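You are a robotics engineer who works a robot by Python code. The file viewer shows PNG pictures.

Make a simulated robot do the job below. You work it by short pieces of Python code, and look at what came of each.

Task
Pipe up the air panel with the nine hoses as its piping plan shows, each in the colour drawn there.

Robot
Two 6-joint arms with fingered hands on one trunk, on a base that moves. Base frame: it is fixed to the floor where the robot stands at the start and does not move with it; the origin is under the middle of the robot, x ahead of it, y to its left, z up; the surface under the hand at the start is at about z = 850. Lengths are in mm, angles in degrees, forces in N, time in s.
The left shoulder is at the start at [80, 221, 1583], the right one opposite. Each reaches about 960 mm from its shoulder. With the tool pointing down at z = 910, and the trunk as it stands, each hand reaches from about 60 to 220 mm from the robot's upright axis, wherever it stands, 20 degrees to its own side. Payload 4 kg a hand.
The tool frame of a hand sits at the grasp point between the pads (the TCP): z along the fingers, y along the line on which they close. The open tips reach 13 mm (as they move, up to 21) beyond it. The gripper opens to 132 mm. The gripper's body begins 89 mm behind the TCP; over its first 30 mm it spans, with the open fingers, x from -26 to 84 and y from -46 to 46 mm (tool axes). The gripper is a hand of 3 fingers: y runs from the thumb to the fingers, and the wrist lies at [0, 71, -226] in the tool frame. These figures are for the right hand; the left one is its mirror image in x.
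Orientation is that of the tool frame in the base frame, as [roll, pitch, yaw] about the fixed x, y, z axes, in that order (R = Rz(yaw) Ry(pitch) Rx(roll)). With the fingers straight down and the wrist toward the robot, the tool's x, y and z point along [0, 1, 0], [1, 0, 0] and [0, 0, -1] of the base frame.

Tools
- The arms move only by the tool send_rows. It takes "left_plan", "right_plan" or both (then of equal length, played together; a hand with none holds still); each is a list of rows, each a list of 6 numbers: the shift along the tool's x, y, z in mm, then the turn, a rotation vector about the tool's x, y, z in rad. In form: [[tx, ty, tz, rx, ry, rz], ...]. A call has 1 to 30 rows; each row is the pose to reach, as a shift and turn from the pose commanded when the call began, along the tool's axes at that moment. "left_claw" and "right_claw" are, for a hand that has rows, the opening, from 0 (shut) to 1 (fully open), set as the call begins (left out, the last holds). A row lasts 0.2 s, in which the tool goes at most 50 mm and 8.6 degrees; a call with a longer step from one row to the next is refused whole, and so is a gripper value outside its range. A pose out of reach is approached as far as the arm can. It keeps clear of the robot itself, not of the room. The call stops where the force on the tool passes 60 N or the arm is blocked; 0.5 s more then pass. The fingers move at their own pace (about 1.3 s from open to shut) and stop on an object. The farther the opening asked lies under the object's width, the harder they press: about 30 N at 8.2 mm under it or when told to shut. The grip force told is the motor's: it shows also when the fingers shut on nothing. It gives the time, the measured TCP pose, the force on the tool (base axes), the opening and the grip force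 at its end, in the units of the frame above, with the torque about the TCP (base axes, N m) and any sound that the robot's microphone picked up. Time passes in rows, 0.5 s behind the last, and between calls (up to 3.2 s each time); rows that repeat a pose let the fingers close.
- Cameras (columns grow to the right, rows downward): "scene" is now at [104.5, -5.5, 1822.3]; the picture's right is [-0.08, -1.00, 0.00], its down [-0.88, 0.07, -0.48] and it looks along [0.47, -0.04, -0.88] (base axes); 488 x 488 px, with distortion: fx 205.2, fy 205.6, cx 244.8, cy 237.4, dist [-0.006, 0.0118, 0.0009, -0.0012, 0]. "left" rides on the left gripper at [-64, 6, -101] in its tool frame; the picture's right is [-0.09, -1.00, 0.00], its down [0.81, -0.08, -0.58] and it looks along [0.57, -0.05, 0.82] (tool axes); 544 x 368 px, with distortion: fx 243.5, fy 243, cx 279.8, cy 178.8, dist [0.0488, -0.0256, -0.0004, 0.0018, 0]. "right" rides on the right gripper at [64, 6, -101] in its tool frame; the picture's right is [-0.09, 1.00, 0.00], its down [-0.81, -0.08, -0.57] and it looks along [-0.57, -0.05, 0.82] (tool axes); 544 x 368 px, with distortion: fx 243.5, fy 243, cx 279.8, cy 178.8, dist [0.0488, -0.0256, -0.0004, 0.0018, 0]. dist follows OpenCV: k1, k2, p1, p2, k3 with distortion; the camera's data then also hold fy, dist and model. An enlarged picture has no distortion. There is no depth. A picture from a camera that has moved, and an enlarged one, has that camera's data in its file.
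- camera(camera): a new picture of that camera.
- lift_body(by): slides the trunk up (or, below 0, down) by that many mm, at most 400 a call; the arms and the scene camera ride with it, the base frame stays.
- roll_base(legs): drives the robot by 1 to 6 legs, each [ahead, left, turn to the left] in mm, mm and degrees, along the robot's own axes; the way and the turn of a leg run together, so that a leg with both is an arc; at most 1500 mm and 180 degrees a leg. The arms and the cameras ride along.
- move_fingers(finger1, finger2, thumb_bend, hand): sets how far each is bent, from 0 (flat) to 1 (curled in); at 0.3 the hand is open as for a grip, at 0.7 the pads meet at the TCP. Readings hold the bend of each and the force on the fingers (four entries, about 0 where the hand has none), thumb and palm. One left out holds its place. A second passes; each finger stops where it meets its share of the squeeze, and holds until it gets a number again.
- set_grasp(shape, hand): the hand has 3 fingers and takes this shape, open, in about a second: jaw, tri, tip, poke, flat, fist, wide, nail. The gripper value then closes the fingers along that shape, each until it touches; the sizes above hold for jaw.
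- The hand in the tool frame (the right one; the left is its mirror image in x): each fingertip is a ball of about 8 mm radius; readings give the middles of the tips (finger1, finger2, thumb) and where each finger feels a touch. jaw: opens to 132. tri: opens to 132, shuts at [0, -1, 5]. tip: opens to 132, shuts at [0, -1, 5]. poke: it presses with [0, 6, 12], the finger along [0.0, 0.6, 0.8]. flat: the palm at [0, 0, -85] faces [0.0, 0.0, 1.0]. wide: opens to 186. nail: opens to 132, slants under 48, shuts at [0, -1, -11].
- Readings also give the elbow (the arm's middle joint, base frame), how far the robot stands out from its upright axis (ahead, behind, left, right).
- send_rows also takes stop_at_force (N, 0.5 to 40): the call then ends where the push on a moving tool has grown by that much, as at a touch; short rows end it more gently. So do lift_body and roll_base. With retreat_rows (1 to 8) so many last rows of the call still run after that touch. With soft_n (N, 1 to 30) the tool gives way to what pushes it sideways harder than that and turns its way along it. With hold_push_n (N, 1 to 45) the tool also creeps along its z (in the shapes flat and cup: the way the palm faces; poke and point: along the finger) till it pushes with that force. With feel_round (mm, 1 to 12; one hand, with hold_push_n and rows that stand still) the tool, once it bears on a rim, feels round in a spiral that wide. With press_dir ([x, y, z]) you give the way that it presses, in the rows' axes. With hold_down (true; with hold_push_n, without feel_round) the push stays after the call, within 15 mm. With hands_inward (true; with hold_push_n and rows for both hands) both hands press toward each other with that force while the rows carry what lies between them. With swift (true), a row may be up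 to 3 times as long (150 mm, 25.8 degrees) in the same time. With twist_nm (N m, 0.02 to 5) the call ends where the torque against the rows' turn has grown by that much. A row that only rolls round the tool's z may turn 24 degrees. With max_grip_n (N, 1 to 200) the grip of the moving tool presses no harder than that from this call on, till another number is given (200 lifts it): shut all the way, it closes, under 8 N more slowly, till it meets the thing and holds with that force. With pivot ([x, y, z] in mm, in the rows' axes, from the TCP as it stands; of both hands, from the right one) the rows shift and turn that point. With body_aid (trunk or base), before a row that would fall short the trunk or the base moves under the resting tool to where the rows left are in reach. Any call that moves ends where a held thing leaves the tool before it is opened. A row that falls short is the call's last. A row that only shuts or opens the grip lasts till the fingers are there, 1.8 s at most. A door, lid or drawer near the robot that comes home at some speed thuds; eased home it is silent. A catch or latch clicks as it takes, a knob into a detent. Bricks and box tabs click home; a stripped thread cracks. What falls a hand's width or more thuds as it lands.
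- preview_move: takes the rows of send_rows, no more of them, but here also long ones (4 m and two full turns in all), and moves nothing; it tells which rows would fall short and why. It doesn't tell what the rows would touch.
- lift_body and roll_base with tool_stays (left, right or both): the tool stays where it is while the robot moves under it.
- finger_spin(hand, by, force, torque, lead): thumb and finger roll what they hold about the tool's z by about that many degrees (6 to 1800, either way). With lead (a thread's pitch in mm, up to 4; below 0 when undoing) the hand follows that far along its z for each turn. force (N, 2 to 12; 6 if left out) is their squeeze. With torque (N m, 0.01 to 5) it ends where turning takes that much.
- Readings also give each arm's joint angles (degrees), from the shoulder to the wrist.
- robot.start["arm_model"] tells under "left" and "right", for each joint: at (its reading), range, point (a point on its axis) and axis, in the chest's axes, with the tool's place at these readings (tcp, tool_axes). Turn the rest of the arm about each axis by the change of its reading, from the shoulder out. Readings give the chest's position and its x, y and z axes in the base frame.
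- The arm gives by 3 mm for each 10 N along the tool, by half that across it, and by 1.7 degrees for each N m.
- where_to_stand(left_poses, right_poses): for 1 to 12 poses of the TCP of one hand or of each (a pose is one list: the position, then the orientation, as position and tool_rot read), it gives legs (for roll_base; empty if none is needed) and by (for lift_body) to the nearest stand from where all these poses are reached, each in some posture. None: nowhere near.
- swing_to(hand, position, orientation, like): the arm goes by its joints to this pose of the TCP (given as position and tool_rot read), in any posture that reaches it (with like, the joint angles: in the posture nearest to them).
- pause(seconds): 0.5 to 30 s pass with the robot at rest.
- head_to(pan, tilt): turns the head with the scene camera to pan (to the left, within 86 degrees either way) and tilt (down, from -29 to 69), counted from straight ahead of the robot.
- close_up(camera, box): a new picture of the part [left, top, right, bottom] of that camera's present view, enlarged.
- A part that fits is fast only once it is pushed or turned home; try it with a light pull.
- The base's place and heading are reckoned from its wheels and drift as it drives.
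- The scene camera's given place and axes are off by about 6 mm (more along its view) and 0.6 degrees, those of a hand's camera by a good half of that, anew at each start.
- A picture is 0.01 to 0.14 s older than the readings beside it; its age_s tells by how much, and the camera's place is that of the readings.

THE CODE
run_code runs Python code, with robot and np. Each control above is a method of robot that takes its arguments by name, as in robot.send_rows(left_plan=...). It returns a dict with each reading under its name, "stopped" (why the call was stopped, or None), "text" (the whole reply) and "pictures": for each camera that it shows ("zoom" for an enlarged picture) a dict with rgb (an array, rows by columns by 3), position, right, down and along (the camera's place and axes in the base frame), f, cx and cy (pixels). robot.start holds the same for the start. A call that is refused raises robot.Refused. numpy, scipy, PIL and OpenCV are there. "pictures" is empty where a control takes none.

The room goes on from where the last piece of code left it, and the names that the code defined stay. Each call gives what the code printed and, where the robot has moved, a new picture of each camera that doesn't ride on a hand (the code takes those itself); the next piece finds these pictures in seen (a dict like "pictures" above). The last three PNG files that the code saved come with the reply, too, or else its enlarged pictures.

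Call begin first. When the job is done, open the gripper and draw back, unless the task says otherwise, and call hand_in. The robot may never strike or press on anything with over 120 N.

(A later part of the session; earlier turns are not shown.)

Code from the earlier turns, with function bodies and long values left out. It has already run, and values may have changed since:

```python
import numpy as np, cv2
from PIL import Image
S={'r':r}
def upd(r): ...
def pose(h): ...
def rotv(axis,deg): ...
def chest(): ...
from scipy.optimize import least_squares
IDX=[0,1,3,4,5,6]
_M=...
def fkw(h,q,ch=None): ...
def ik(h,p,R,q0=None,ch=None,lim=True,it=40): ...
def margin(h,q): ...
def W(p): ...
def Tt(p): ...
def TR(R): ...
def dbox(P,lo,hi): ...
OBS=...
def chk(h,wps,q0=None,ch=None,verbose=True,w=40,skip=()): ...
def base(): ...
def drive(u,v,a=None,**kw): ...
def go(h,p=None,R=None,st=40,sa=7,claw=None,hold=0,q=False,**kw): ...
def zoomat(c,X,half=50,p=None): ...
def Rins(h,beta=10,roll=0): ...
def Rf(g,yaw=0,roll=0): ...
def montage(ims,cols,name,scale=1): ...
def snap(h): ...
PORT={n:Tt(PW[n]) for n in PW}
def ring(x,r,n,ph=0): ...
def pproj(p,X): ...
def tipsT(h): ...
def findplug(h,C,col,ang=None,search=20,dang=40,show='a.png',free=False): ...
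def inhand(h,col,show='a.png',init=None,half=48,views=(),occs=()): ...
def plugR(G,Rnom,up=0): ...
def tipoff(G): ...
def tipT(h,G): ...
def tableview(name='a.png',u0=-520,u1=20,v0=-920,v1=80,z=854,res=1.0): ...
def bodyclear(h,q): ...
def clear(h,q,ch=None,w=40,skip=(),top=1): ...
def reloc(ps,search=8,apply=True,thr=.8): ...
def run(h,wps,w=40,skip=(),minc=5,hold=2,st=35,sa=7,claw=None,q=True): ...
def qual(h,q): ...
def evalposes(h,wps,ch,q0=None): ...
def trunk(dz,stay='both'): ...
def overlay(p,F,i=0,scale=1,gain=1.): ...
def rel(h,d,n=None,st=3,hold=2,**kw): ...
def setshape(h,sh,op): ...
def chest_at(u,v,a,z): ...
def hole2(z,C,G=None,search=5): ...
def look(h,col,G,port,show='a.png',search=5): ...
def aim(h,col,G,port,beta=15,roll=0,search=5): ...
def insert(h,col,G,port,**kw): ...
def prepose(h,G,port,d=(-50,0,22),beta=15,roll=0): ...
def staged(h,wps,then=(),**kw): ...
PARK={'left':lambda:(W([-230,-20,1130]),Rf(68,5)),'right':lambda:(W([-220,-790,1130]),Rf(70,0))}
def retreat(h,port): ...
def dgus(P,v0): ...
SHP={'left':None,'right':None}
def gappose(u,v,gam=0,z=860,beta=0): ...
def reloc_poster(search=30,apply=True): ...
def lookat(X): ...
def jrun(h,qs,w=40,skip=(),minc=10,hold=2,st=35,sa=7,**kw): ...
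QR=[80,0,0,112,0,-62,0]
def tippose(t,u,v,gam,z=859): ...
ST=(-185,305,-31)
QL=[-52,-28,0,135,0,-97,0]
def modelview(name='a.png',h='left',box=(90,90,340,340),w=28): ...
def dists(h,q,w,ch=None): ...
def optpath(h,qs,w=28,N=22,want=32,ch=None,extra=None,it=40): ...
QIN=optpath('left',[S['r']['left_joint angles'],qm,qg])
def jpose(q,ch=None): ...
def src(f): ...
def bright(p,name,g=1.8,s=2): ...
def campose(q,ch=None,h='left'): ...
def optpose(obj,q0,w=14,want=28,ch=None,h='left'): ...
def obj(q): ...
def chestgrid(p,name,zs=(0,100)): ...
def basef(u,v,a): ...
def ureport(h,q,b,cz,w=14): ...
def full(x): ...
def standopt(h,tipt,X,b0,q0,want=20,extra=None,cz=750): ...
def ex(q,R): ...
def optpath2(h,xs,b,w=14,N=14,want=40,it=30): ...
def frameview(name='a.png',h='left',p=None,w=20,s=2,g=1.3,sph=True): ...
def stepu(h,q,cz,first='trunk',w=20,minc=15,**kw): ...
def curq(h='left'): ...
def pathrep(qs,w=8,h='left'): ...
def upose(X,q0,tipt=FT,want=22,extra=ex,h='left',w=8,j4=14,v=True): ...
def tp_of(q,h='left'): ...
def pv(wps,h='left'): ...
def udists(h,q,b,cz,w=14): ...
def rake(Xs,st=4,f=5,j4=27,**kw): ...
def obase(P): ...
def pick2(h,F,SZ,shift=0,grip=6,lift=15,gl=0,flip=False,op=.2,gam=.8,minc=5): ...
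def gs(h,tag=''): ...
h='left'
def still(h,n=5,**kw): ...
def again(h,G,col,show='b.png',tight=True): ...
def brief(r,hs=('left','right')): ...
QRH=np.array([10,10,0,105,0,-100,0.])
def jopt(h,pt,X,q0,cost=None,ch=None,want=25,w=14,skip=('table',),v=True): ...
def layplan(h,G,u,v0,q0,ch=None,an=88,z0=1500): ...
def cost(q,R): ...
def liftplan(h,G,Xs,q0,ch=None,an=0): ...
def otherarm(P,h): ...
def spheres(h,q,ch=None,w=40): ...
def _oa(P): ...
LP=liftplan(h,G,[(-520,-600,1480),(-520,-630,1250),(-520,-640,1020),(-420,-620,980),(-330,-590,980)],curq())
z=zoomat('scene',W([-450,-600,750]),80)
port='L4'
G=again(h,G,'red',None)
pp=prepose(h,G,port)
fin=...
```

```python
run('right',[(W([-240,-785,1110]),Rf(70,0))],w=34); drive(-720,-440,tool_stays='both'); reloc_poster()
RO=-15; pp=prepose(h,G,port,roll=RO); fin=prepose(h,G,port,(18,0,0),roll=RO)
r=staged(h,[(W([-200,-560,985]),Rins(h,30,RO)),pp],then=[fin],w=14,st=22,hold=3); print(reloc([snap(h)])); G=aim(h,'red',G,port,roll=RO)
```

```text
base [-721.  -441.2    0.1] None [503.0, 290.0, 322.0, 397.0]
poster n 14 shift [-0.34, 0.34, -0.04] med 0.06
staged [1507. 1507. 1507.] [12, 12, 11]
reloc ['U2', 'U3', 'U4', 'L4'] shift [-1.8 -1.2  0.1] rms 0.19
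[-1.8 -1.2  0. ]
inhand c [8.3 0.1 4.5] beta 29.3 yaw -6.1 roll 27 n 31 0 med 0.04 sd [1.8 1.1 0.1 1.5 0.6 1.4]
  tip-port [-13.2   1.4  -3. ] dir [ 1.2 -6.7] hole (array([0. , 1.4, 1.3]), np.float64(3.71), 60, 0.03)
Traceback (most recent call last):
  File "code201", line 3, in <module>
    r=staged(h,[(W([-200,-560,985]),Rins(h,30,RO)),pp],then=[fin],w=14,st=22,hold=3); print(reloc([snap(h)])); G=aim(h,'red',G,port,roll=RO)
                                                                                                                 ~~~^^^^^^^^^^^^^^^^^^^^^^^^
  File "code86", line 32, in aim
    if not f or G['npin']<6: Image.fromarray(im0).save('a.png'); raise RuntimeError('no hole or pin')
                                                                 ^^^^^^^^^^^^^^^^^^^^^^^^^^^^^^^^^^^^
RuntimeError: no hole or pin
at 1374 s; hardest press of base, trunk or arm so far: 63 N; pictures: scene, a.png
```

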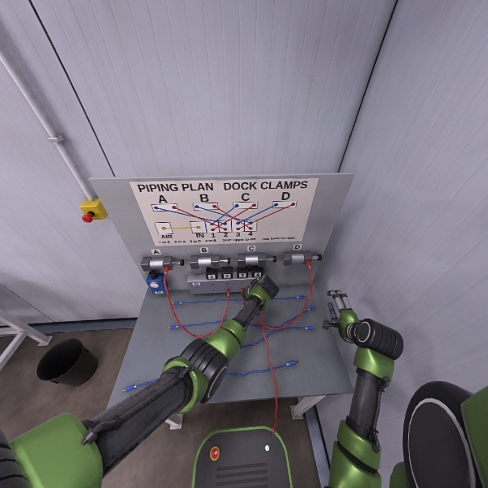

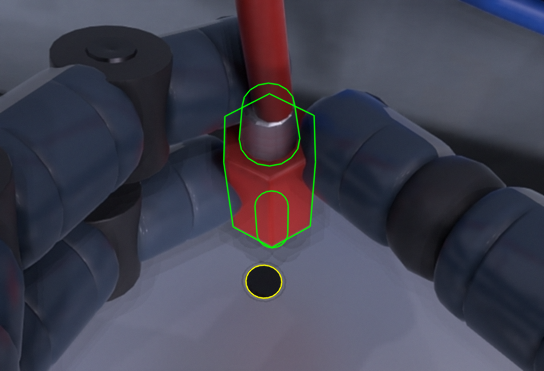

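```python
gs(h); rel(h,[-15,0,5],st=5); gs(h); G={'ct':np.array([8.3,0.1,4.5]),'Rt':rotv([0,1,0],-29)@rotv([0,0,1],-6)@rotv([1,0,0],28)}
G=again(h,G,'red',None); a1=overlay(G['z'],G); upd(robot.pause(seconds=4)); gs(h); G=again(h,G,'red',None); montage([a1,overlay(G['z'],G)],2,'a.png')
z=zoomat('scene',pose(h)[0],14); bright(z,'b.png',1.3,1.5)
```

```text
w 9.0 g 29.5 ff [8.9, 17.0] 28.1 tips [[-11.9, 6.9, 3.6], [11.9, 11.9, 6.2], [0.3, -10.6, 1.8]] touch [[-8.4, 5.6, -0.2], [10.9, 6.7, 5.4], [1.0, -5.8, 1.5]] F [-0.1 -0.  -0.5]
 w 9.0 g 30.3 ff [8.7, 17.0] 28.0 tips [[-11.9, 6.9, 3.6], [11.9, 11.9, 6.2], [0.3, -10.6, 1.8]] touch [[-8.6, 4.9, 0.2], [10.9, 7.0, 5.8], [1.5, -6.2, 2.8]] F [-0.1 -0.1 -0.2]
inhand c [8.4 0.1 4.6] beta 29.7 yaw -6.2 roll 27 n 31 med 0.04
 w 9.0 g 30.0 ff [8.8, 17.0] 28.1 tips [[-11.9, 6.9, 3.6], [11.9, 11.9, 6.2], [0.3, -10.6, 1.8]] touch [[-9.0, 5.1, 0.2], [10.3, 7.0, 5.3], [1.2, -6.8, 1.7]] F [-0.3  0.1 -0.3]
inhand c [8.5 0.1 4.8] beta 29.5 yaw -6.3 roll 27 n 31 med 0.03
at 1382 s; hardest press of base, trunk or arm so far: 63 N; pictures: scene, a.png, b.png
```

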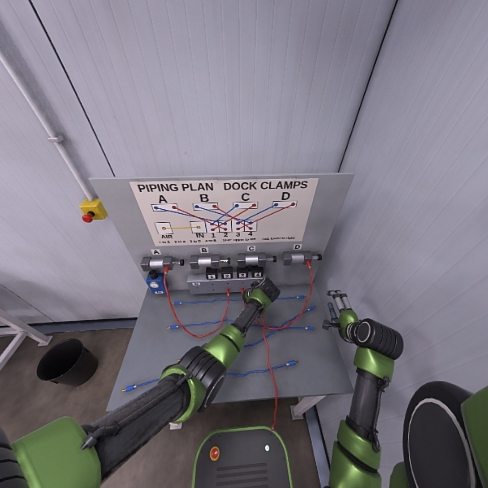

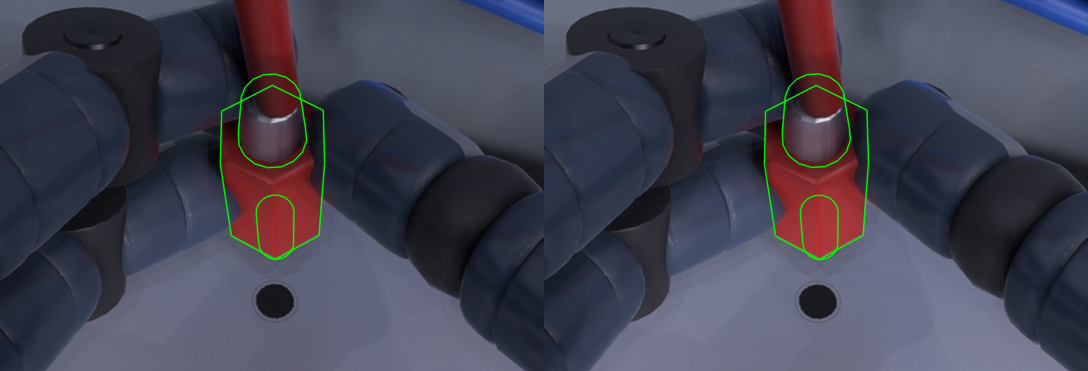

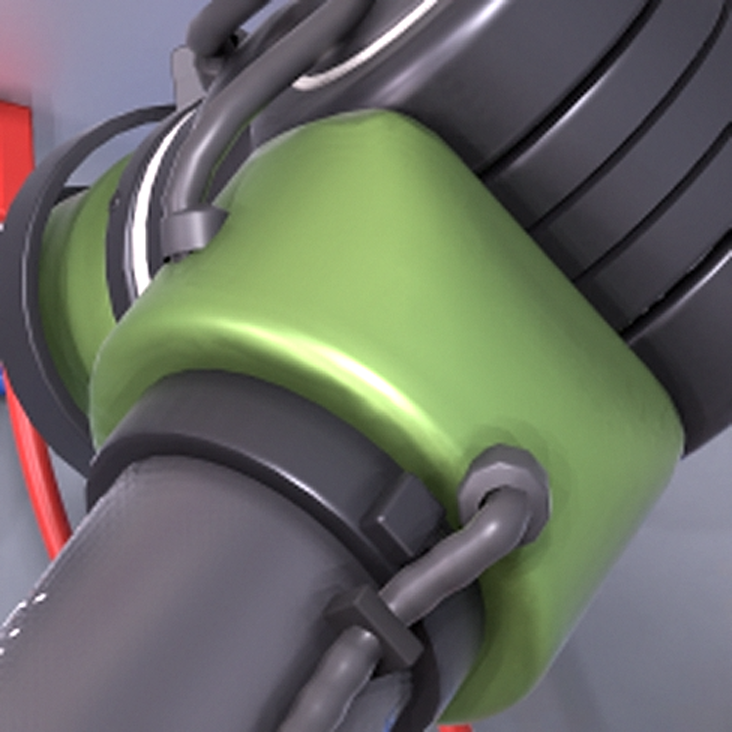

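```python
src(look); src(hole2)
def camopt(h,Cpos,X,q0=None,wp=.3,want=35,w=34):
    s=1 if h=='left' else -1; pt=np.array([-64*s,6,-101.]); al=np.array([.57*s,-.05,.82]); q0=curq(h) if q0 is None else q0
    rng=_M[h]['rng'][IDX]
    def f(x):
        q=full(x); p_,R_,_=fkw(h,q); Cs,r_,nm=spheres(h,q,None,w); P=Tt(Cs); D=np.array([OBS[k](P)-r_ for k in OBS])
        c=Tt(p_+R_@pt); d=TR(R_).T@(np.array(X)-c); d/=np.linalg.norm(d); tgt=np.array([.78*s,-.05,.62])
        return np.r_[(c-Cpos)*wp,(d-tgt)*100,np.sqrt((np.maximum(want-D,0)**2).sum(1)+1e-6)*2,np.maximum(8-np.minimum(x-rng[:,0],rng[:,1]-x),0)*6,max(0,20-abs(x[4]))*2,max(0,30-x[2])*5,max(0,15-bodyclear(h,q))*3,(x-q0[IDX])*.05]
    q=full(least_squares(f,q0[IDX],max_nfev=60).x); p_,R_,_=fkw(h,q); print(np.round(q),'cam',Tt(p_+R_@pt).round(),'tcp',Tt(p_).round(),clear(h,q,w=w),[clear(h,curq(h)+(q-curq(h))*f_,w=w)[0] for f_ in np.linspace(0,1,7)]); return q
qr0=curq('right'); qr=camopt('right',np.array([-170,-770,1010.]),PORT['L4']+[-15,0,0],np.array([25,10,0,90,40,-80,-60.]))
qr2=camopt('right',np.array([-170,-770,1010.]),PORT['L4']+[-15,0,0],np.array([25,10,0,90,-40,-80,60.]))
```

```text
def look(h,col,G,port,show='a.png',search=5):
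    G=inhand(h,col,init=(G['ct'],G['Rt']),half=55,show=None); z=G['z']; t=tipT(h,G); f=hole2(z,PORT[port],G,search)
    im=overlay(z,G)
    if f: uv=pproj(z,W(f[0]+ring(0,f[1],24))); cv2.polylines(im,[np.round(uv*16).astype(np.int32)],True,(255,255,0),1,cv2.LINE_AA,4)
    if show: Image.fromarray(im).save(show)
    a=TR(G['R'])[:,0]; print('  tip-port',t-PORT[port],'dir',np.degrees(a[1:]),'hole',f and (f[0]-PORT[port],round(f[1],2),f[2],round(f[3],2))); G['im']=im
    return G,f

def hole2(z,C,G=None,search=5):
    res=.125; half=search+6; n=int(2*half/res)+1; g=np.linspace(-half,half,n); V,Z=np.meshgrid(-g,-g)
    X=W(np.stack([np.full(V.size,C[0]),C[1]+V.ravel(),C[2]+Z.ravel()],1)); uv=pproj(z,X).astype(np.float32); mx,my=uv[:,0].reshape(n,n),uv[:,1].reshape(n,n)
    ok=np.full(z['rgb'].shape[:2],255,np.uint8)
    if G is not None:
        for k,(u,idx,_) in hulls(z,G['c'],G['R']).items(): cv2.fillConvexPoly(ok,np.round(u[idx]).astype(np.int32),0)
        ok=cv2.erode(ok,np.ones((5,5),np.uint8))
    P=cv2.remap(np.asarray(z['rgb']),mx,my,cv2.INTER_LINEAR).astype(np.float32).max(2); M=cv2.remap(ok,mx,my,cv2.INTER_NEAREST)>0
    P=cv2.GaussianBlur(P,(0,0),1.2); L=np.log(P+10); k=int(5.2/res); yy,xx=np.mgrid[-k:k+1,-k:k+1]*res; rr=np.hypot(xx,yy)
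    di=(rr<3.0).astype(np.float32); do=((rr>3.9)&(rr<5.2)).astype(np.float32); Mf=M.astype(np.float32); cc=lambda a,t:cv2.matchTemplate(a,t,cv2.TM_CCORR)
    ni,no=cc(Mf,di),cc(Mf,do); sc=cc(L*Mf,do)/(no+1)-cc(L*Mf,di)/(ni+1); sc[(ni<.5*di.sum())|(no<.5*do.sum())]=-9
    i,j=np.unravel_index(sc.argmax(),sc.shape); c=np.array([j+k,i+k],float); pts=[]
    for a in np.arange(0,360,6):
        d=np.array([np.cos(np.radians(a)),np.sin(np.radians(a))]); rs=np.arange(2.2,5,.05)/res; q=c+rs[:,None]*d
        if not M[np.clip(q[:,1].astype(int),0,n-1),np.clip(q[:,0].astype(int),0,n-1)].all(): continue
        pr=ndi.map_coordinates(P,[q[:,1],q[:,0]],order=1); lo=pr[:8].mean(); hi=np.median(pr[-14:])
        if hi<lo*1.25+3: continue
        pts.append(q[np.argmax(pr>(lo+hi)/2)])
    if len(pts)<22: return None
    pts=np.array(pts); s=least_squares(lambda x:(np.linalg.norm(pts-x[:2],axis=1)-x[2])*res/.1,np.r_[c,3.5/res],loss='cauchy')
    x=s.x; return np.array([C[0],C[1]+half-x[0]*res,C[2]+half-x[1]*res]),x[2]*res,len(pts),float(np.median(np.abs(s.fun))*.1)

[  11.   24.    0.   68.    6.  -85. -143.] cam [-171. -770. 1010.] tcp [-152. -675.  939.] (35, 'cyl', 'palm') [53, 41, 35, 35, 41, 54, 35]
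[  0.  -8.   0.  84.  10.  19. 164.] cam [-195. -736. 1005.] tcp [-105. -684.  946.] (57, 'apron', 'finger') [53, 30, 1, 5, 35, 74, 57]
at 1382 s; hardest press of base, trunk or arm so far: 63 N; pictures: none, as the robot has not moved
```

```python
def look(h,col,G,port,show='a.png',search=5):
    G=inhand(h,col,init=(G['ct'],G['Rt']),half=55,show=None); z=G['z']; t=tipT(h,G); f=hole2(z,PORT[port],G,search)
    im=overlay(z,G)
    if f: uv=pproj(z,W(f[0]+ring(0,f[1],24))); cv2.polylines(im,[np.round(uv*16).astype(np.int32)],True,(255,255,0),1,cv2.LINE_AA,4)
    if show: Image.fromarray(im).save(show)
    a=TR(G['R'])[:,0]; print('  tip-port',t-PORT[port],'dir',np.degrees(a[1:]),'hole',f and (f[0]-PORT[port],round(f[1],2),f[2],round(f[3],2))); G['im']=im
    return G,f
def aim(h,col,G,port,beta=15,roll=0,search=5,minpin=6):
    R=plugR(G,Rins(h,beta,roll)); run(h,[(W(PORT[port]+[-14,0,0])-R@tipoff(G),R)],w=14,st=12,hold=3)
    G,f=look(h,col,G,port,None,search); im0=G['im']
    if not f or G['npin']<minpin: Image.fromarray(im0).save('a.png'); raise RuntimeError('no hole or pin')
    R=plugR(G,pose(h)[1]); go(h,W(f[0]+[-8,0,0])-R@tipoff(G),R,st=4,hold=3,q=True)
    G,f2=look(h,col,G,port,None,search); montage([im0,G['im']],2,'a.png'); f=f2 or f
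    G['hole']=f[0]; G['err']=f[0]-tipT(h,G); print('err',G['err']); return G
G=aim(h,'red',G,port,beta=29,roll=RO,minpin=0)
```

```text
inhand c [7.7 0.2 3.6] beta 30.4 yaw -6.2 roll 28 n 31 0 med 0.03 sd [1.9 0.8 0.4 1.5 0.5 1.4]
  tip-port [-15.2   0.1  -0.3] dir [-0.6 -0.8] hole (array([0. , 1. , 1.5]), np.float64(3.67), 52, 0.03)
inhand c [7.7 0.2 3.5] beta 30.3 yaw -6.3 roll 28 n 31 0 med 0.05 sd [1.7 0.8 0.1 1.7 0.5 1.3]
  tip-port [-8.6  1.2  1.5] dir [ 0.  -0.4] hole (array([0. , 0.7, 1. ]), np.float64(3.74), 33, 0.02)
err [ 8.6 -0.5 -0.5]
at 1386 s; hardest press of base, trunk or arm so far: 63 N; pictures: scene, a.png
```

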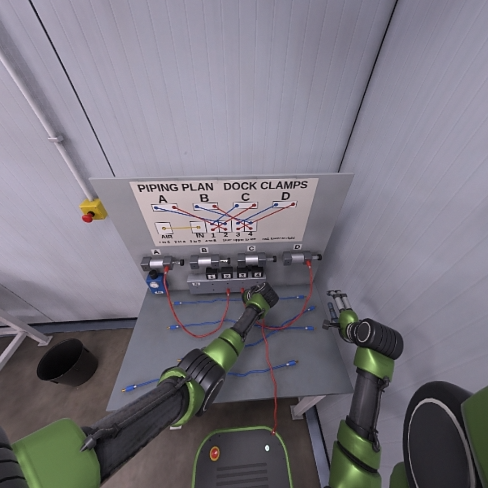

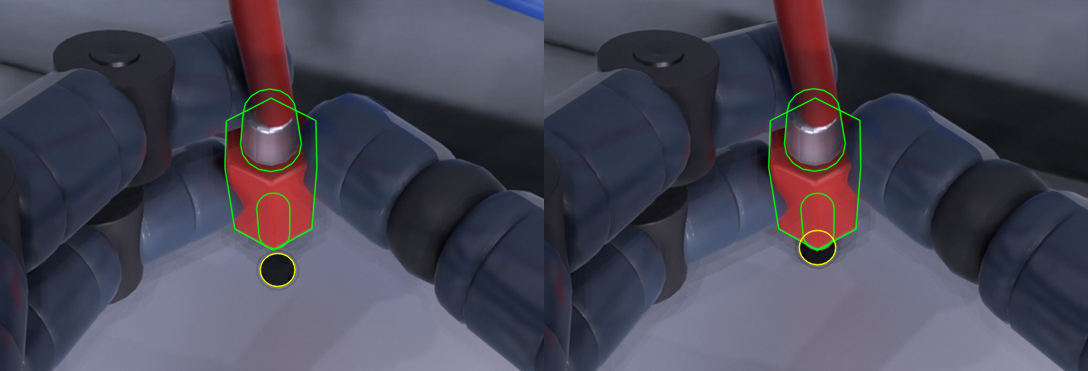

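```python
insert(h,'red',G,port)
```

```text
push 3.8:-2,-0,-0 4.0:-4,1,1 5.8:-5,1,1 8.1:-8,1,1 7.5:-11,1,3 8.8:-14,1,2 10.3:-17,2,3 10.1:-19,2,3 14.8:-18,2,3 ['heard: snap']
 pull [-7.4 -3.5  0.3  4.3] depth 13.4 ['hardest press of base, trunk or arm so far: 63 N', 'stops so far: 1']
 seated L4 [-13.5   1.3   2. ] n 60
at 1405 s; hardest press of base, trunk or arm so far: 63 N; pictures: scene, b.png
```

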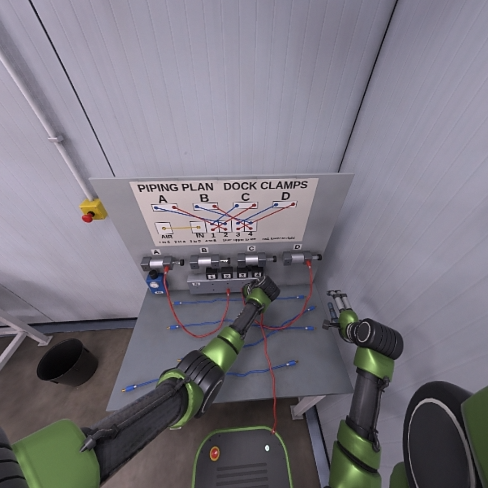

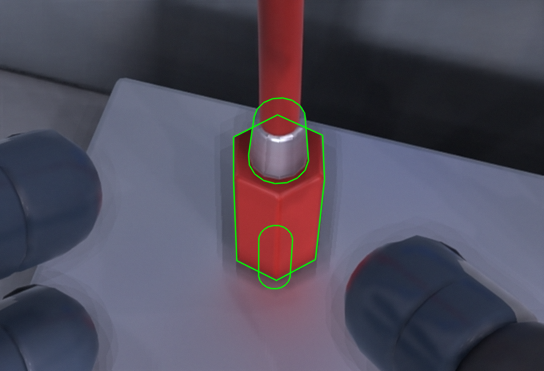

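```python
retreat(h,port); tableview(u0=-620)
chG=chest_at(*ST,1380); SHP['left']='nail'
sk=('table','arm','base','apron','barL','legFL')
print([clear('left',q,chG,28,sk) for q in QIN]); SHP['left']=None
```

```text
staged [1511. 1511. 1511.] [7, 6, 9]
[(107, 'panel', 'finger'), (82, 'panel', 'finger'), (71, 'panel', 'finger'), (66, 'gusL', 'finger'), (48, 'gusL', 'finger'), (36, 'panel', 'cam'), (36, 'panel', 'cam'), (32, 'gusL', 'cam'), (34, 'gusL', 'cam'), (34, 'gusL', 'cam'), (36, 'gusL', 'cam'), (35, 'gusL', 'palm'), (35, 'gusL', 'palm'), (35, 'gusL', 'palm'), (37, 'gusL', 'palm'), (41, 'gusL', 'palm'), (40, 'gusL', 'fore'), (35, 'gusL', 'fore'), (30, 'gusL', 'fore'), (29, 'gusL', 'fore'), (26, 'gusL', 'fore'), (20, 'gusL', 'fore')]
at 1413 s; hardest press of base, trunk or arm so far: 63 N; pictures: scene, a.png
```

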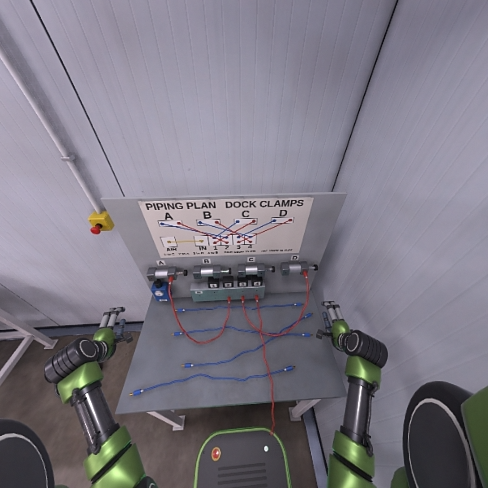

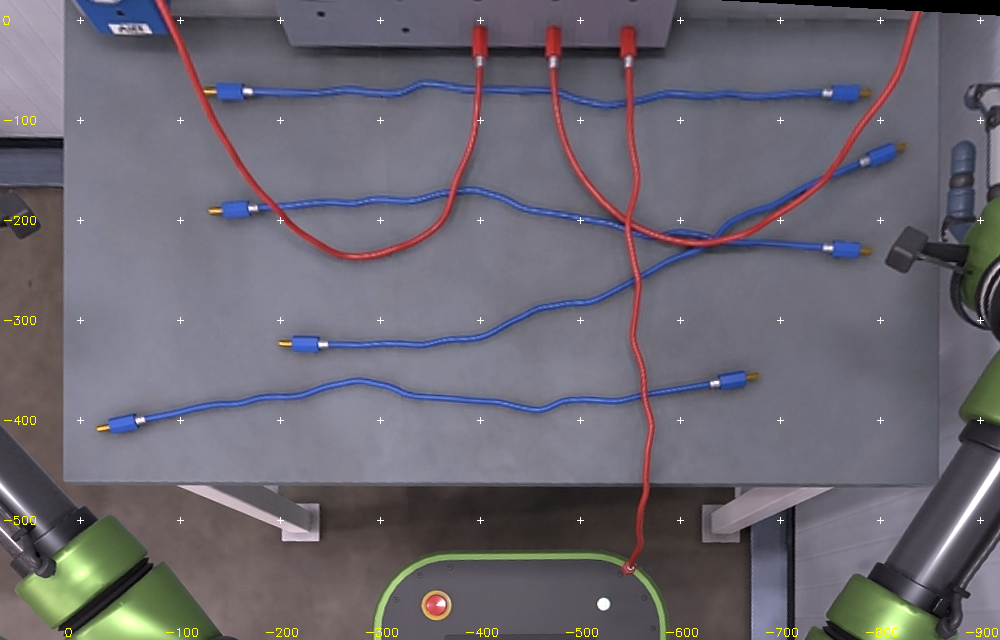

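```python
GAPOBS=('table','panel','gusL','wall','estop','conduit','air','cyl'); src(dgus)
print([ (k,OBS[k](np.array([[100.,213,1199]])).round()) for k in('estop','conduit')])
def gaprep(p,R,b,cz,w=28,q0=(-42,42,0,50,38,-102,79)):
    ch=chest_at(*b,cz); q,e=ik('left',p,R,q0=q0,ch=ch,lim=False); C_,r_,nm=spheres('left',q,ch,w); P=Tt(C_)
    o=sorted((int((OBS[k](P)-r_).min()),k,nm[(OBS[k](P)-r_).argmin()]) for k in GAPOBS[1:5]); return np.round(q).astype(int).tolist(),round(e,1),round(margin('left',q)),o
SHP['left']='nail'
for b,cz in((ST,1380),(ST,1340),(ST,1420),((-165,305,-31),1380),((-185,320,-25),1380)):
    print(b,cz,basef(*b).round())
    for u,gam in((158,.8),(158,4),(108,.8)): print('   ',u,gam,gaprep(*gappose(u,-118,gam),b,cz))
SHP['left']='flat'
for a in((34,-110,-10),(34,-110,-16),(100,-110,3)): print(a,gaprep(*tippose([0,-37,14],*a),ST,1380))
SHP['left']=None
```

```text
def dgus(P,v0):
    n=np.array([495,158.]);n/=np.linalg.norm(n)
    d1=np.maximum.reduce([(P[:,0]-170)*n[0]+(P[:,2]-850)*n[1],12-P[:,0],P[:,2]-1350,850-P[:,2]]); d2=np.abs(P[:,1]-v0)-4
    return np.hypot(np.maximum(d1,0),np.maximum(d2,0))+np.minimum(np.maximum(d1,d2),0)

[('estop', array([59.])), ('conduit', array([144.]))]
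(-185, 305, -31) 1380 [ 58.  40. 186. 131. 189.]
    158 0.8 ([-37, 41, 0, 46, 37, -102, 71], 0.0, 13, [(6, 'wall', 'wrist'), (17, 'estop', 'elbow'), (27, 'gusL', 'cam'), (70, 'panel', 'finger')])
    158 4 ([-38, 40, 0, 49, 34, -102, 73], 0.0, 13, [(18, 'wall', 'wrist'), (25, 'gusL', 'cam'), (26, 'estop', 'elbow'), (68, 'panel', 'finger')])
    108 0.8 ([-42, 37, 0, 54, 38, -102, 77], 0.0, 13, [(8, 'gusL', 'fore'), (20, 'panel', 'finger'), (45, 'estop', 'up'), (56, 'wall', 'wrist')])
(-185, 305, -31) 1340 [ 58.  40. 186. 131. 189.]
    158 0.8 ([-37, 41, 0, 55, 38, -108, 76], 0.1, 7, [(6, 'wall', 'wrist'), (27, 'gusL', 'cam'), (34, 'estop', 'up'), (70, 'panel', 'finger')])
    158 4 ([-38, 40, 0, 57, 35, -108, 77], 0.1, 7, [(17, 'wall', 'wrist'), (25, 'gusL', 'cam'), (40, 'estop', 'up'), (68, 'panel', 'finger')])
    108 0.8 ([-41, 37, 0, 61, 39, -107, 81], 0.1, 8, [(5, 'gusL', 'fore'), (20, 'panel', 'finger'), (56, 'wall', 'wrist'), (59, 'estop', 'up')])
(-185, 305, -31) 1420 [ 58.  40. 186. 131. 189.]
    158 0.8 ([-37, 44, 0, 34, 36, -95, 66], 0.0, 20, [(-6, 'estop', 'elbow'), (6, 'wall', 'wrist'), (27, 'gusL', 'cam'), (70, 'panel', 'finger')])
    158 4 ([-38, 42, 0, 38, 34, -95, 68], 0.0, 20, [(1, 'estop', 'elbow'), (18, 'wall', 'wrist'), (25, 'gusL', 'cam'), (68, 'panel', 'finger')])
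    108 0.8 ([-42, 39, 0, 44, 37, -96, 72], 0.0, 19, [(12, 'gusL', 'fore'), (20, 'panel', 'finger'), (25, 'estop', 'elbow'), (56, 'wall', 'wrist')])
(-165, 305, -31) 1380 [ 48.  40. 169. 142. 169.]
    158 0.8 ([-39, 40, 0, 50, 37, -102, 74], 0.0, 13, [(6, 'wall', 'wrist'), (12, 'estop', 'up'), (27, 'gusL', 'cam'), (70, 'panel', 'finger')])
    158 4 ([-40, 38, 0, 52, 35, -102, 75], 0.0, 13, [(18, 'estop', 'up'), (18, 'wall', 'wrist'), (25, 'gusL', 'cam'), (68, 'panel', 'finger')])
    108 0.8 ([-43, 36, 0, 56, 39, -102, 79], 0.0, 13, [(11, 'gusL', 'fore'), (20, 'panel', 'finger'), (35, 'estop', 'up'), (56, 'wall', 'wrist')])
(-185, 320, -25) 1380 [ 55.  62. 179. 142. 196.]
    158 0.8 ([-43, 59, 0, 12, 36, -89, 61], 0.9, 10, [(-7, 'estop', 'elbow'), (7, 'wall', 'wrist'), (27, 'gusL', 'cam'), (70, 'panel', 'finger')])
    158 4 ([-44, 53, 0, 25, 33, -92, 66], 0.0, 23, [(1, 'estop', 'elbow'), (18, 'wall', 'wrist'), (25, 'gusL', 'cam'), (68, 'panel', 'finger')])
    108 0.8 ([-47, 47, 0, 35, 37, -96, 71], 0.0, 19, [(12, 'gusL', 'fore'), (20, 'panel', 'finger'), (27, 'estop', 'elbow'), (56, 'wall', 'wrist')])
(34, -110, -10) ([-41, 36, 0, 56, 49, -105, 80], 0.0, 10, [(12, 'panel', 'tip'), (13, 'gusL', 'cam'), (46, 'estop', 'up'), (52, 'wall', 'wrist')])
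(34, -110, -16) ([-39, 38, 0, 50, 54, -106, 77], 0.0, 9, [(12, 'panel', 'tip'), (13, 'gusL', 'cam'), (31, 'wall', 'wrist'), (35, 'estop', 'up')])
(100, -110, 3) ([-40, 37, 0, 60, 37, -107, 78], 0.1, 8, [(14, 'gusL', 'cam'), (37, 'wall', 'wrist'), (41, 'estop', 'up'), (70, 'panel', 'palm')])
at 1413 s; hardest press of base, trunk or arm so far: 63 N; pictures: none, as the robot has not moved
```

```python
def toside():
    drive(-980,-400,0)
    jrun('right',[QRH],w=34,minc=25); jrun('left',[np.array([0,5,0,115,0,-100,0.])],w=34,minc=25)
    setshape('left','nail',.2)
    drive(-980,345,0); drive(-800,345,-31); lookat([0,-400,1250]); reloc_poster()
    jrun('right',[QR],w=34,minc=25); jrun('left',[QL],w=28,minc=25)
    drive(-433,345,-31); lookat([0,-400,1250]); reloc_poster(); print(base())
toside()
```

```text
base [-972.4 -403.6   -0.1] None [516.0, 290.0, 458.0, 396.0]
jrun right 6 (90, 'wallR', 'wrist')
right T [-330.2 -721.1 1141.5] F [ 0.   0.  -0.6] w 33.8 g 0.1 q [  10   10    0  105    0 -100    0]
jrun left 8 (238, 'table', 'finger')
left T [-351.6 -178.7 1176.2] F [1.2 0.  0. ] w 33.0 g 0.0 q [  0   4   0 116   0 -99   0]
base [-990.   340.4   -1.1] None [676.0, 290.0, 290.0, 348.0]
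base [-793.5  348.1  -29.8] None [676.0, 290.0, 293.0, 346.0]
poster n 14 shift [1.09, -22.17, -0.55] med 0.15
jrun right 21 (257, 'apron', 'finger')
right T [-1033.9  -433.1  1229. ] F [ 0.1 -0.7 -0.2] w 33.8 g 0.0 q [ 80   0   0 112   0 -62   1]
jrun left 16 (181, 'arm', 'cam')
left T [-572.1  193.  1094.9] F [0.1 0.1 0.7] w 26.1 g 0.1 q [-52 -28   0 134   0 -96   0]
base [-434.7  339.3  -32. ] None [313.0, 290.0, 409.0, 826.0]
poster n 12 shift [-9.13, -3.55, -0.36] med 0.18
[-430.3  340.3  -31.7]
at 1450 s; hardest press of base, trunk or arm so far: 63 N; pictures: scene, 1259_zoom.png, 1266_zoom.png, 1268_zoom.png
```

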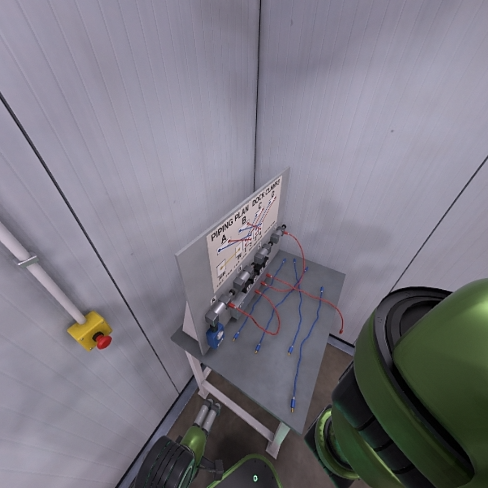

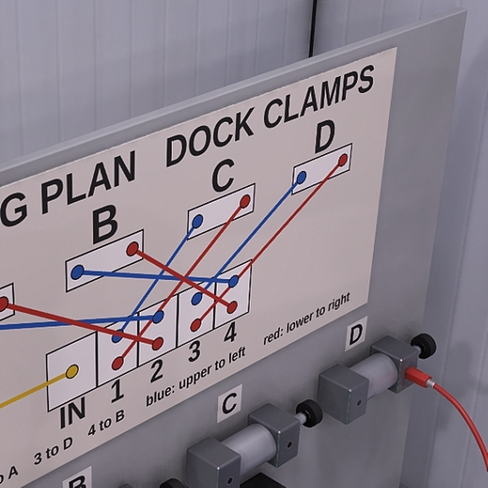

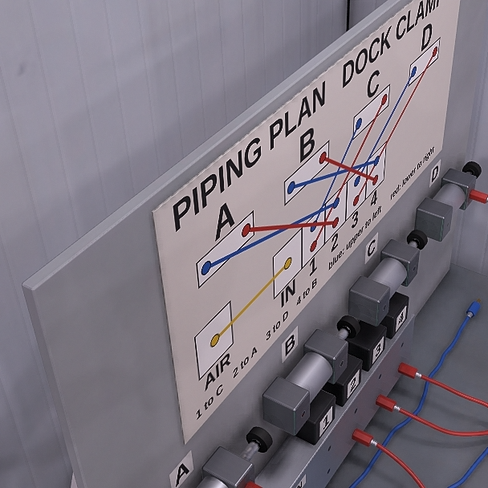

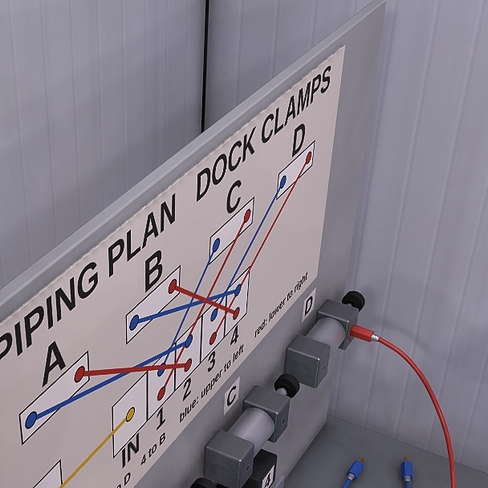

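```python
def tostand(cz=1370):
    drive(-260,318,-31); lookat([0,-400,1250]); reloc_poster(); drive(*ST); lookat([0,-400,1250]); reloc_poster(); print(base(),basef(*base()).round())
    c,Cc=chest(); print([min(clear(hh,curq(hh),(np.r_[c[:2],z_],Cc),28,skip=('arm',)) for z_ in np.linspace(1582,cz,8)) for hh in('left','right')])
tostand(); CZ=1370; c,Cc=chest(); chG=(np.r_[c[:2],CZ],Cc)
pg,Rg=gappose(150,-125,6,z=895); qg,e=ik('left',pg,Rg,q0=QIN[-1],ch=chG,lim=False); print(np.round(qg),e,clear('left',qg,chG,28,skip=('table','arm'),top=4))
QIN2=optpath('left',list(QIN[:-2])+[qg],w=28,want=38,ch=chG)
```

```text
base [-259.9  319.7  -30.7] None [313.0, 290.0, 409.0, 826.0]
poster n 13 shift [-3.28, 0.94, -0.1] med 0.18
base [-189.   307.6  -31.4] None [315.0, 290.0, 410.0, 825.0]
poster n 11 shift [-2.43, 0.01, -0.09] med 0.15
[-187.7  307.2  -31.4] [ 57.  42. 190. 132. 192.]
[(91, 'estop', 'wrist'), (64, 'table', 'fore')]
[ -39.   41.    0.   56.   34. -107.   77.] 0.05975882738249045 [(32, 'gusL', 'cam'), (33, 'apron', 'finger'), (33, 'wall', 'wrist'), (37, 'estop', 'up'), (892, 'body', 'elbow')]
path (32, 'gusL', 'cam') estop 37 margin 8 [109, 82, 75, 65, 45, 38, 38, 37, 37, 38, 38, 37, 37, 38, 38, 39, 40, 42, 39, 38, 36]
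at 1460 s; hardest press of base, trunk or arm so far: 63 N; pictures: scene, 1276_zoom.png, 1281_zoom.png, 1283_zoom.png
```

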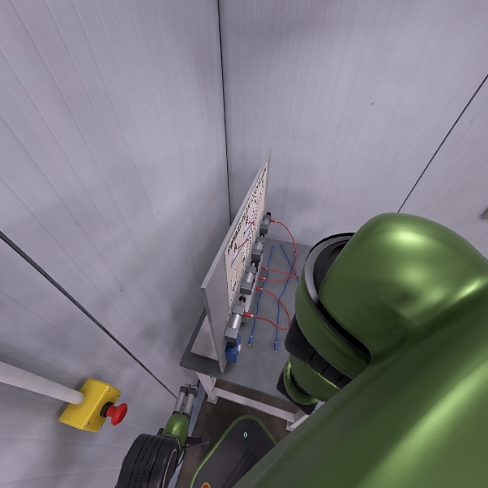

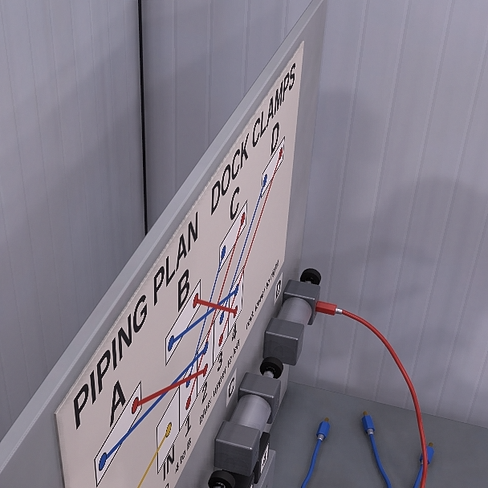

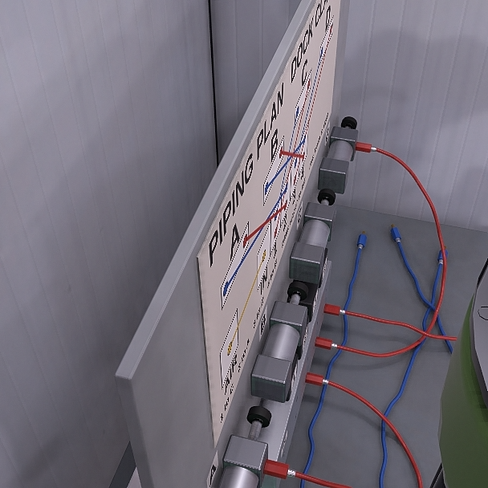

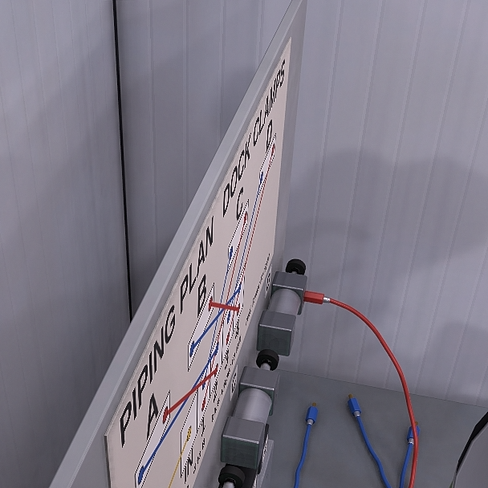

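```python
upd(robot.head_to(pan=-14,tilt=62)); trunk(CZ-chest()[0][2],stay=None); h='left'
r=jrun(h,QIN2[1:13],w=28,stop_at_force=6,keepoff=False,minc=20); modelview('a.png')
r=jrun(h,QIN2[13:],w=28,stop_at_force=6,keepoff=False,minc=20,skip=('table','apron'))
F=findplug(h,[158,-116,857],'yellow',90,show='b.png'); bright(snap(h),'c.png',1.5,1.5)
```

```text
jrun left 19 (32, 'gusL', 'cam')
left T [ 217.9 -155.4 1134.9] F [-0.4  0.   0.6] w 26.1 g 0.1 q [-41  24   0 113   9 -95  44]
jrun left 17 (32, 'wall', 'wrist')
left T [ 151.4 -128.2  884.2] F [1.1 0.5 0.8] w 26.1 g 0.0 q [ -40   40    0   59   34 -107   79]
plug yellow coarse 0.83 [ 161.6 -116.9  858.4] rpy [-0.7  1.2 89.5] n 78 28 med 0.10
at 1498 s; hardest press of base, trunk or arm so far: 63 N; pictures: scene, a.png, b.png, c.png
```

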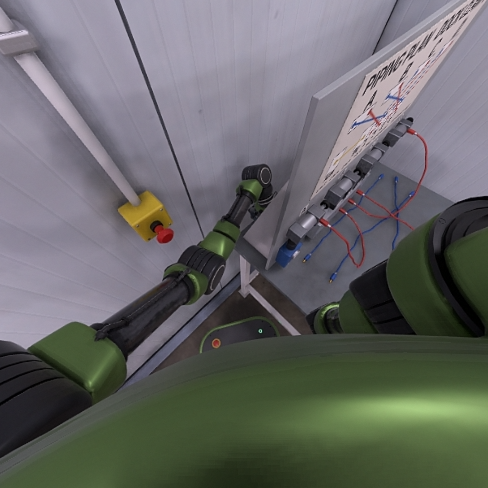

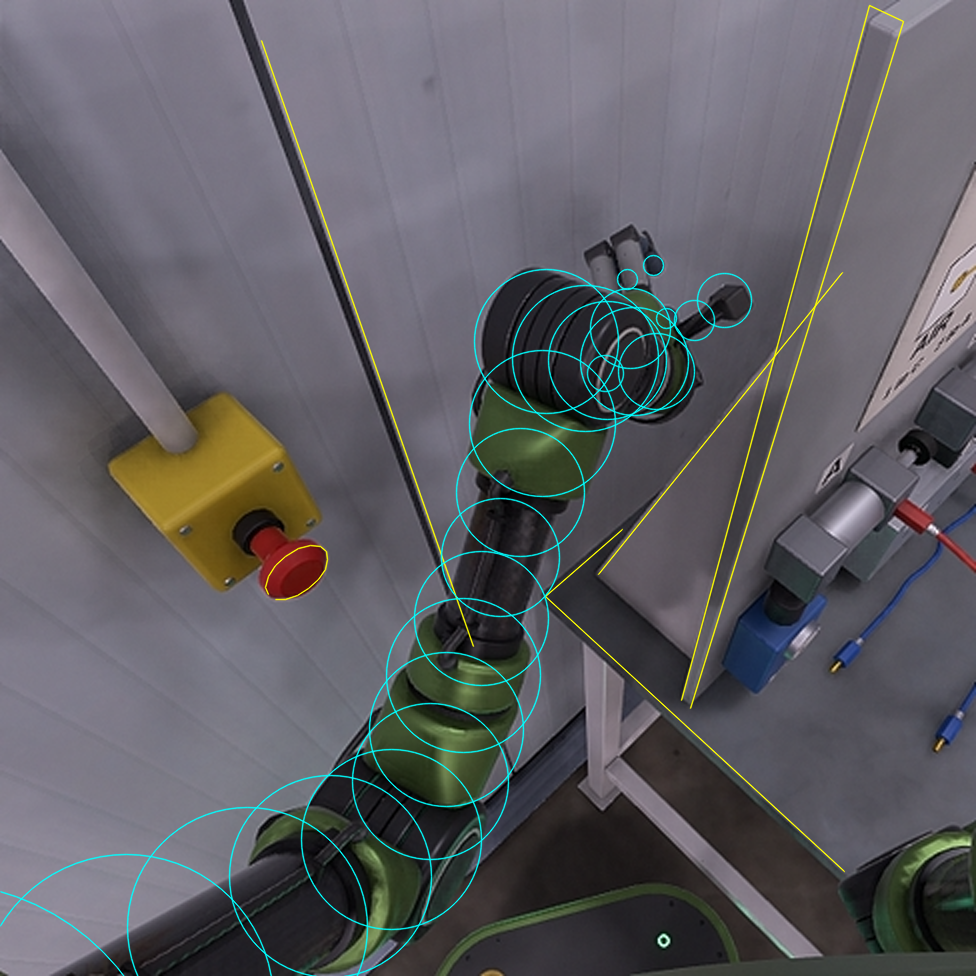

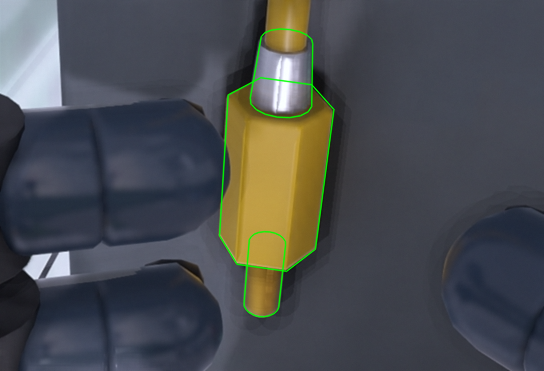

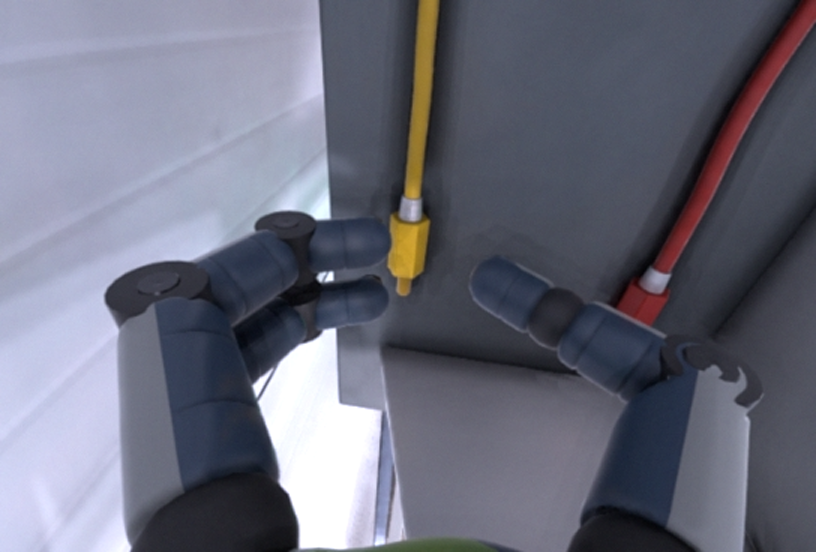

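```python
SK=('table','apron'); v_=F['T'][1]-3
wps=[gappose(160,v_,7,z=880),gappose(160,v_,7,z=866)]
chk(h,wps+[gappose(120,v_,5,z=863)],w=28,skip=SK)
run(h,wps,w=28,skip=SK,minc=15,st=8); print(tipsT(h))
r=upd(robot.send_rows(left_plan=[[0,0,1.2*k,0,0,0] for k in range(1,8)],stop_at_force=2)); print(r['stopped'],tipsT(h))
bright(snap(h),'a.png',1.5,1.2)
```

```text
left [ 161.9 -119.9  868.6] q [ -38.4   39.4    0.    56.2   32.2 -105.7   75.8] margin 9 err 0.0 jump 3 (27, 'wall', 'wrist')
left [ 161.9 -119.9  854.6] q [ -38.4   39.5    0.    53.7   31.9 -103.6   74.5] margin 11 err 0.0 jump 3 (27, 'gusL', 'cam')
left [ 121.5 -119.9  851.6] q [ -41.3   37.3    0.    56.9   34.4 -103.3   78. ] margin 11 err 0.0 jump 2 (6, 'gusL', 'fore')
[[ 181.  -130.7  868.8]
 [ 181.  -106.6  868.8]
 [ 137.6 -118.3  864.7]]
stopped in row 6 (left hand): the force on the tool changed by as much as was asked; the commanded pose now lies on the row's line, as far along as the tool got [[ 181.5 -130.1  863.9]
 [ 181.5 -106.   863.9]
 [ 138.1 -117.7  859.8]]
at 1502 s; hardest press of base, trunk or arm so far: 63 N; pictures: scene, a.png
```

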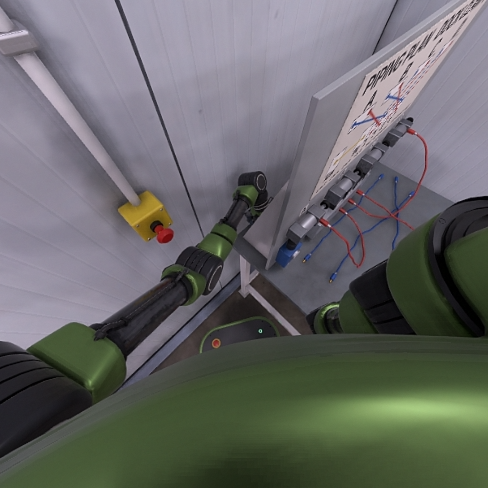

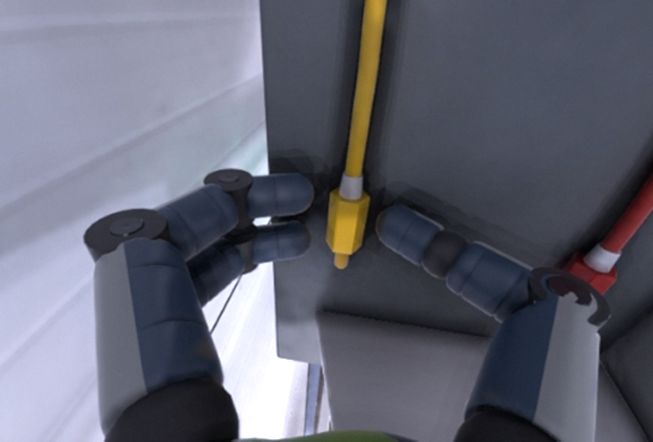

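```python
wps=[gappose(160,v_,7,z=863),gappose(128,v_,1.5,z=861.8)]; chk(h,wps,w=28,skip=SK)
run(h,wps,w=28,skip=SK,minc=15,st=3,sa=1); print(tipsT(h))
run(h,[gappose(133,v_,1.5,z=863),gappose(133,v_-5,1,z=892)],w=28,skip=SK,minc=15,st=6)
F=findplug(h,[133,-117,857],'yellow',90,show='b.png'); bright(snap(h),'a.png',1.5,1.2)
```

```text
left [ 161.9 -119.9  851.6] q [ -38.4   39.6    0.    53.    31.8 -103.1   74.2] margin 12 err 0.0 jump 2 (26, 'gusL', 'cam')
left [ 128.8 -119.9  850.3] q [ -39.4   38.9    0.    53.2   37.3 -103.6   76. ] margin 11 err 0.0 jump 3 (23, 'gusL', 'fore')
[[ 151.1 -132.3  863.3]
 [ 151.  -108.2  863.2]
 [ 107.5 -120.   863.2]]
plug yellow coarse 0.82 [ 136.2 -117.8  858.8] rpy [-0.4  2.1 97.1] n 92 28 med 0.12
at 1507 s; hardest press of base, trunk or arm so far: 63 N; pictures: scene, b.png, a.png
```

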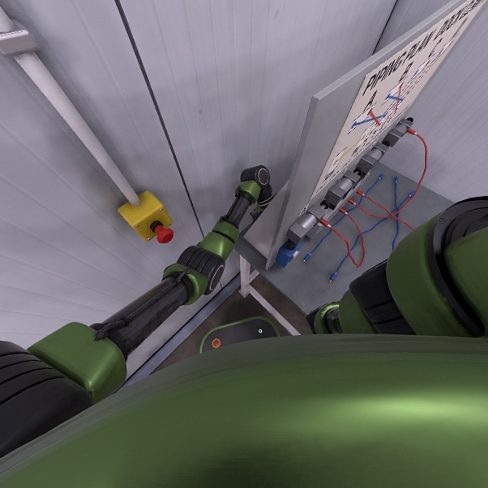

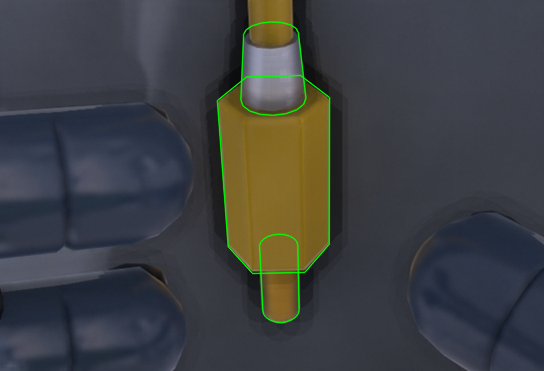

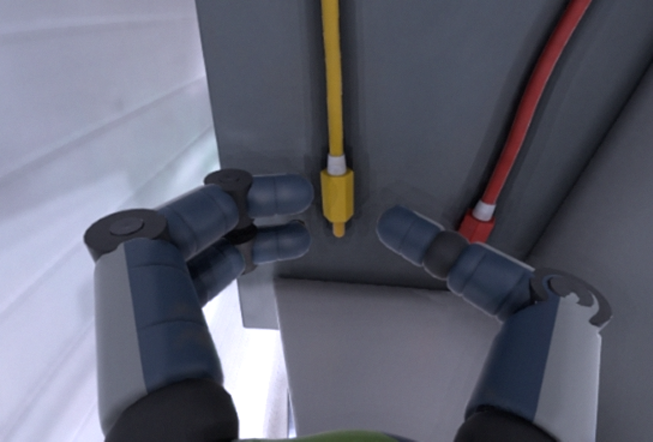

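```python
OBS['apron']=lambda P:dbox(P,[-436,-838,760],[174,-13,815]); OBS['legFL']=lambda P:dbox(P,[-436,-57,0],[-392,-13,815])
def firm(h,G,col,gs_=(9,13)):
    for g in gs_:
        still(h,8,**{h+'_claw':0},max_grip_n=g); gs(h,'g%d'%g)
        if S['r'][h+'_grip_width']<3: raise RuntimeError('lost')
    G=again(h,G,col,None); a1=overlay(G['z'],G); upd(robot.pause(seconds=4)); gs(h,'wait'); G=again(h,G,col,None); montage([a1,overlay(G['z'],G)],2,'a.png'); return G
F['col']='yellow'; G=pick2(h,F,850,shift=2.5,minc=15); G=firm(h,G,'yellow')
```

```text
down: tips z [860.5 860.6 860.9] mid err [0.9 0.1]
shut w 11.6 g 4.7 ff [2.2, 2.4] 5.1 tips [[-11.7, 13.6, -10.9], [11.5, 13.5, -10.5], [-0.5, -14.7, -12.1]] touch [[-8.7, 8.1, -7.7], [10.7, 7.4, -8.0], [0.0, -8.5, -8.9]] F [-0.3  0.4  2.5]
lift w 9.2 g 6.2 ff [2.0, 1.8] 3.2 tips [[-11.8, 12.0, -11.7], [12.0, 11.6, -11.0], [0.1, -13.1, -13.2]] touch [[-8.0, 7.0, -5.6], [8.0, 5.7, -6.9], [-0.8, -7.2, -8.7]] F [ 0.  -0.3  0.2]
inhand c [ 5.  -1.  -5.2] beta 1.2 yaw -2.2 roll 3 n 46 24 med 0.06 sd [0.6 0.1 0.7 2.  0.7 0.3]
g9 w 8.0 g 9.2 ff [3.9, 3.5] 7.0 tips [[-11.8, 12.0, -11.7], [12.0, 11.6, -11.0], [-0.2, -11.8, -12.0]] touch [[-8.4, 6.9, -3.6], [7.7, 5.8, -4.4], [0.3, -6.8, -9.0]] F [-0.1  0.  -0.2]
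g13 w 7.4 g 12.6 ff [6.1, 5.5] 10.8 tips [[-11.8, 12.0, -11.7], [12.0, 11.6, -11.0], [-0.4, -10.7, -13.1]] touch [[-8.0, 7.2, -3.5], [7.9, 5.8, -5.6], [0.4, -6.3, -9.0]] F [-0.  -0.1 -0. ]
inhand c [ 5.2 -1.  -4.6] beta 1.5 yaw -2.0 roll 5 n 41 med 0.05
wait w 6.4 g 12.2 ff [6.1, 5.3] 11.1 tips [[-11.8, 12.0, -11.7], [12.0, 11.6, -11.0], [-0.1, -11.6, -11.9]] touch [[-8.0, 6.6, -3.6], [8.1, 6.2, -4.8], [0.0, -7.0, -9.5]] F [ 0.1 -0.  -0.2]
inhand c [ 4.9 -1.2 -4.6] beta 1.9 yaw -1.8 roll 3 n 43 med 0.07
at 1524 s; hardest press of base, trunk or arm so far: 63 N; pictures: scene, b.png, a.png
```

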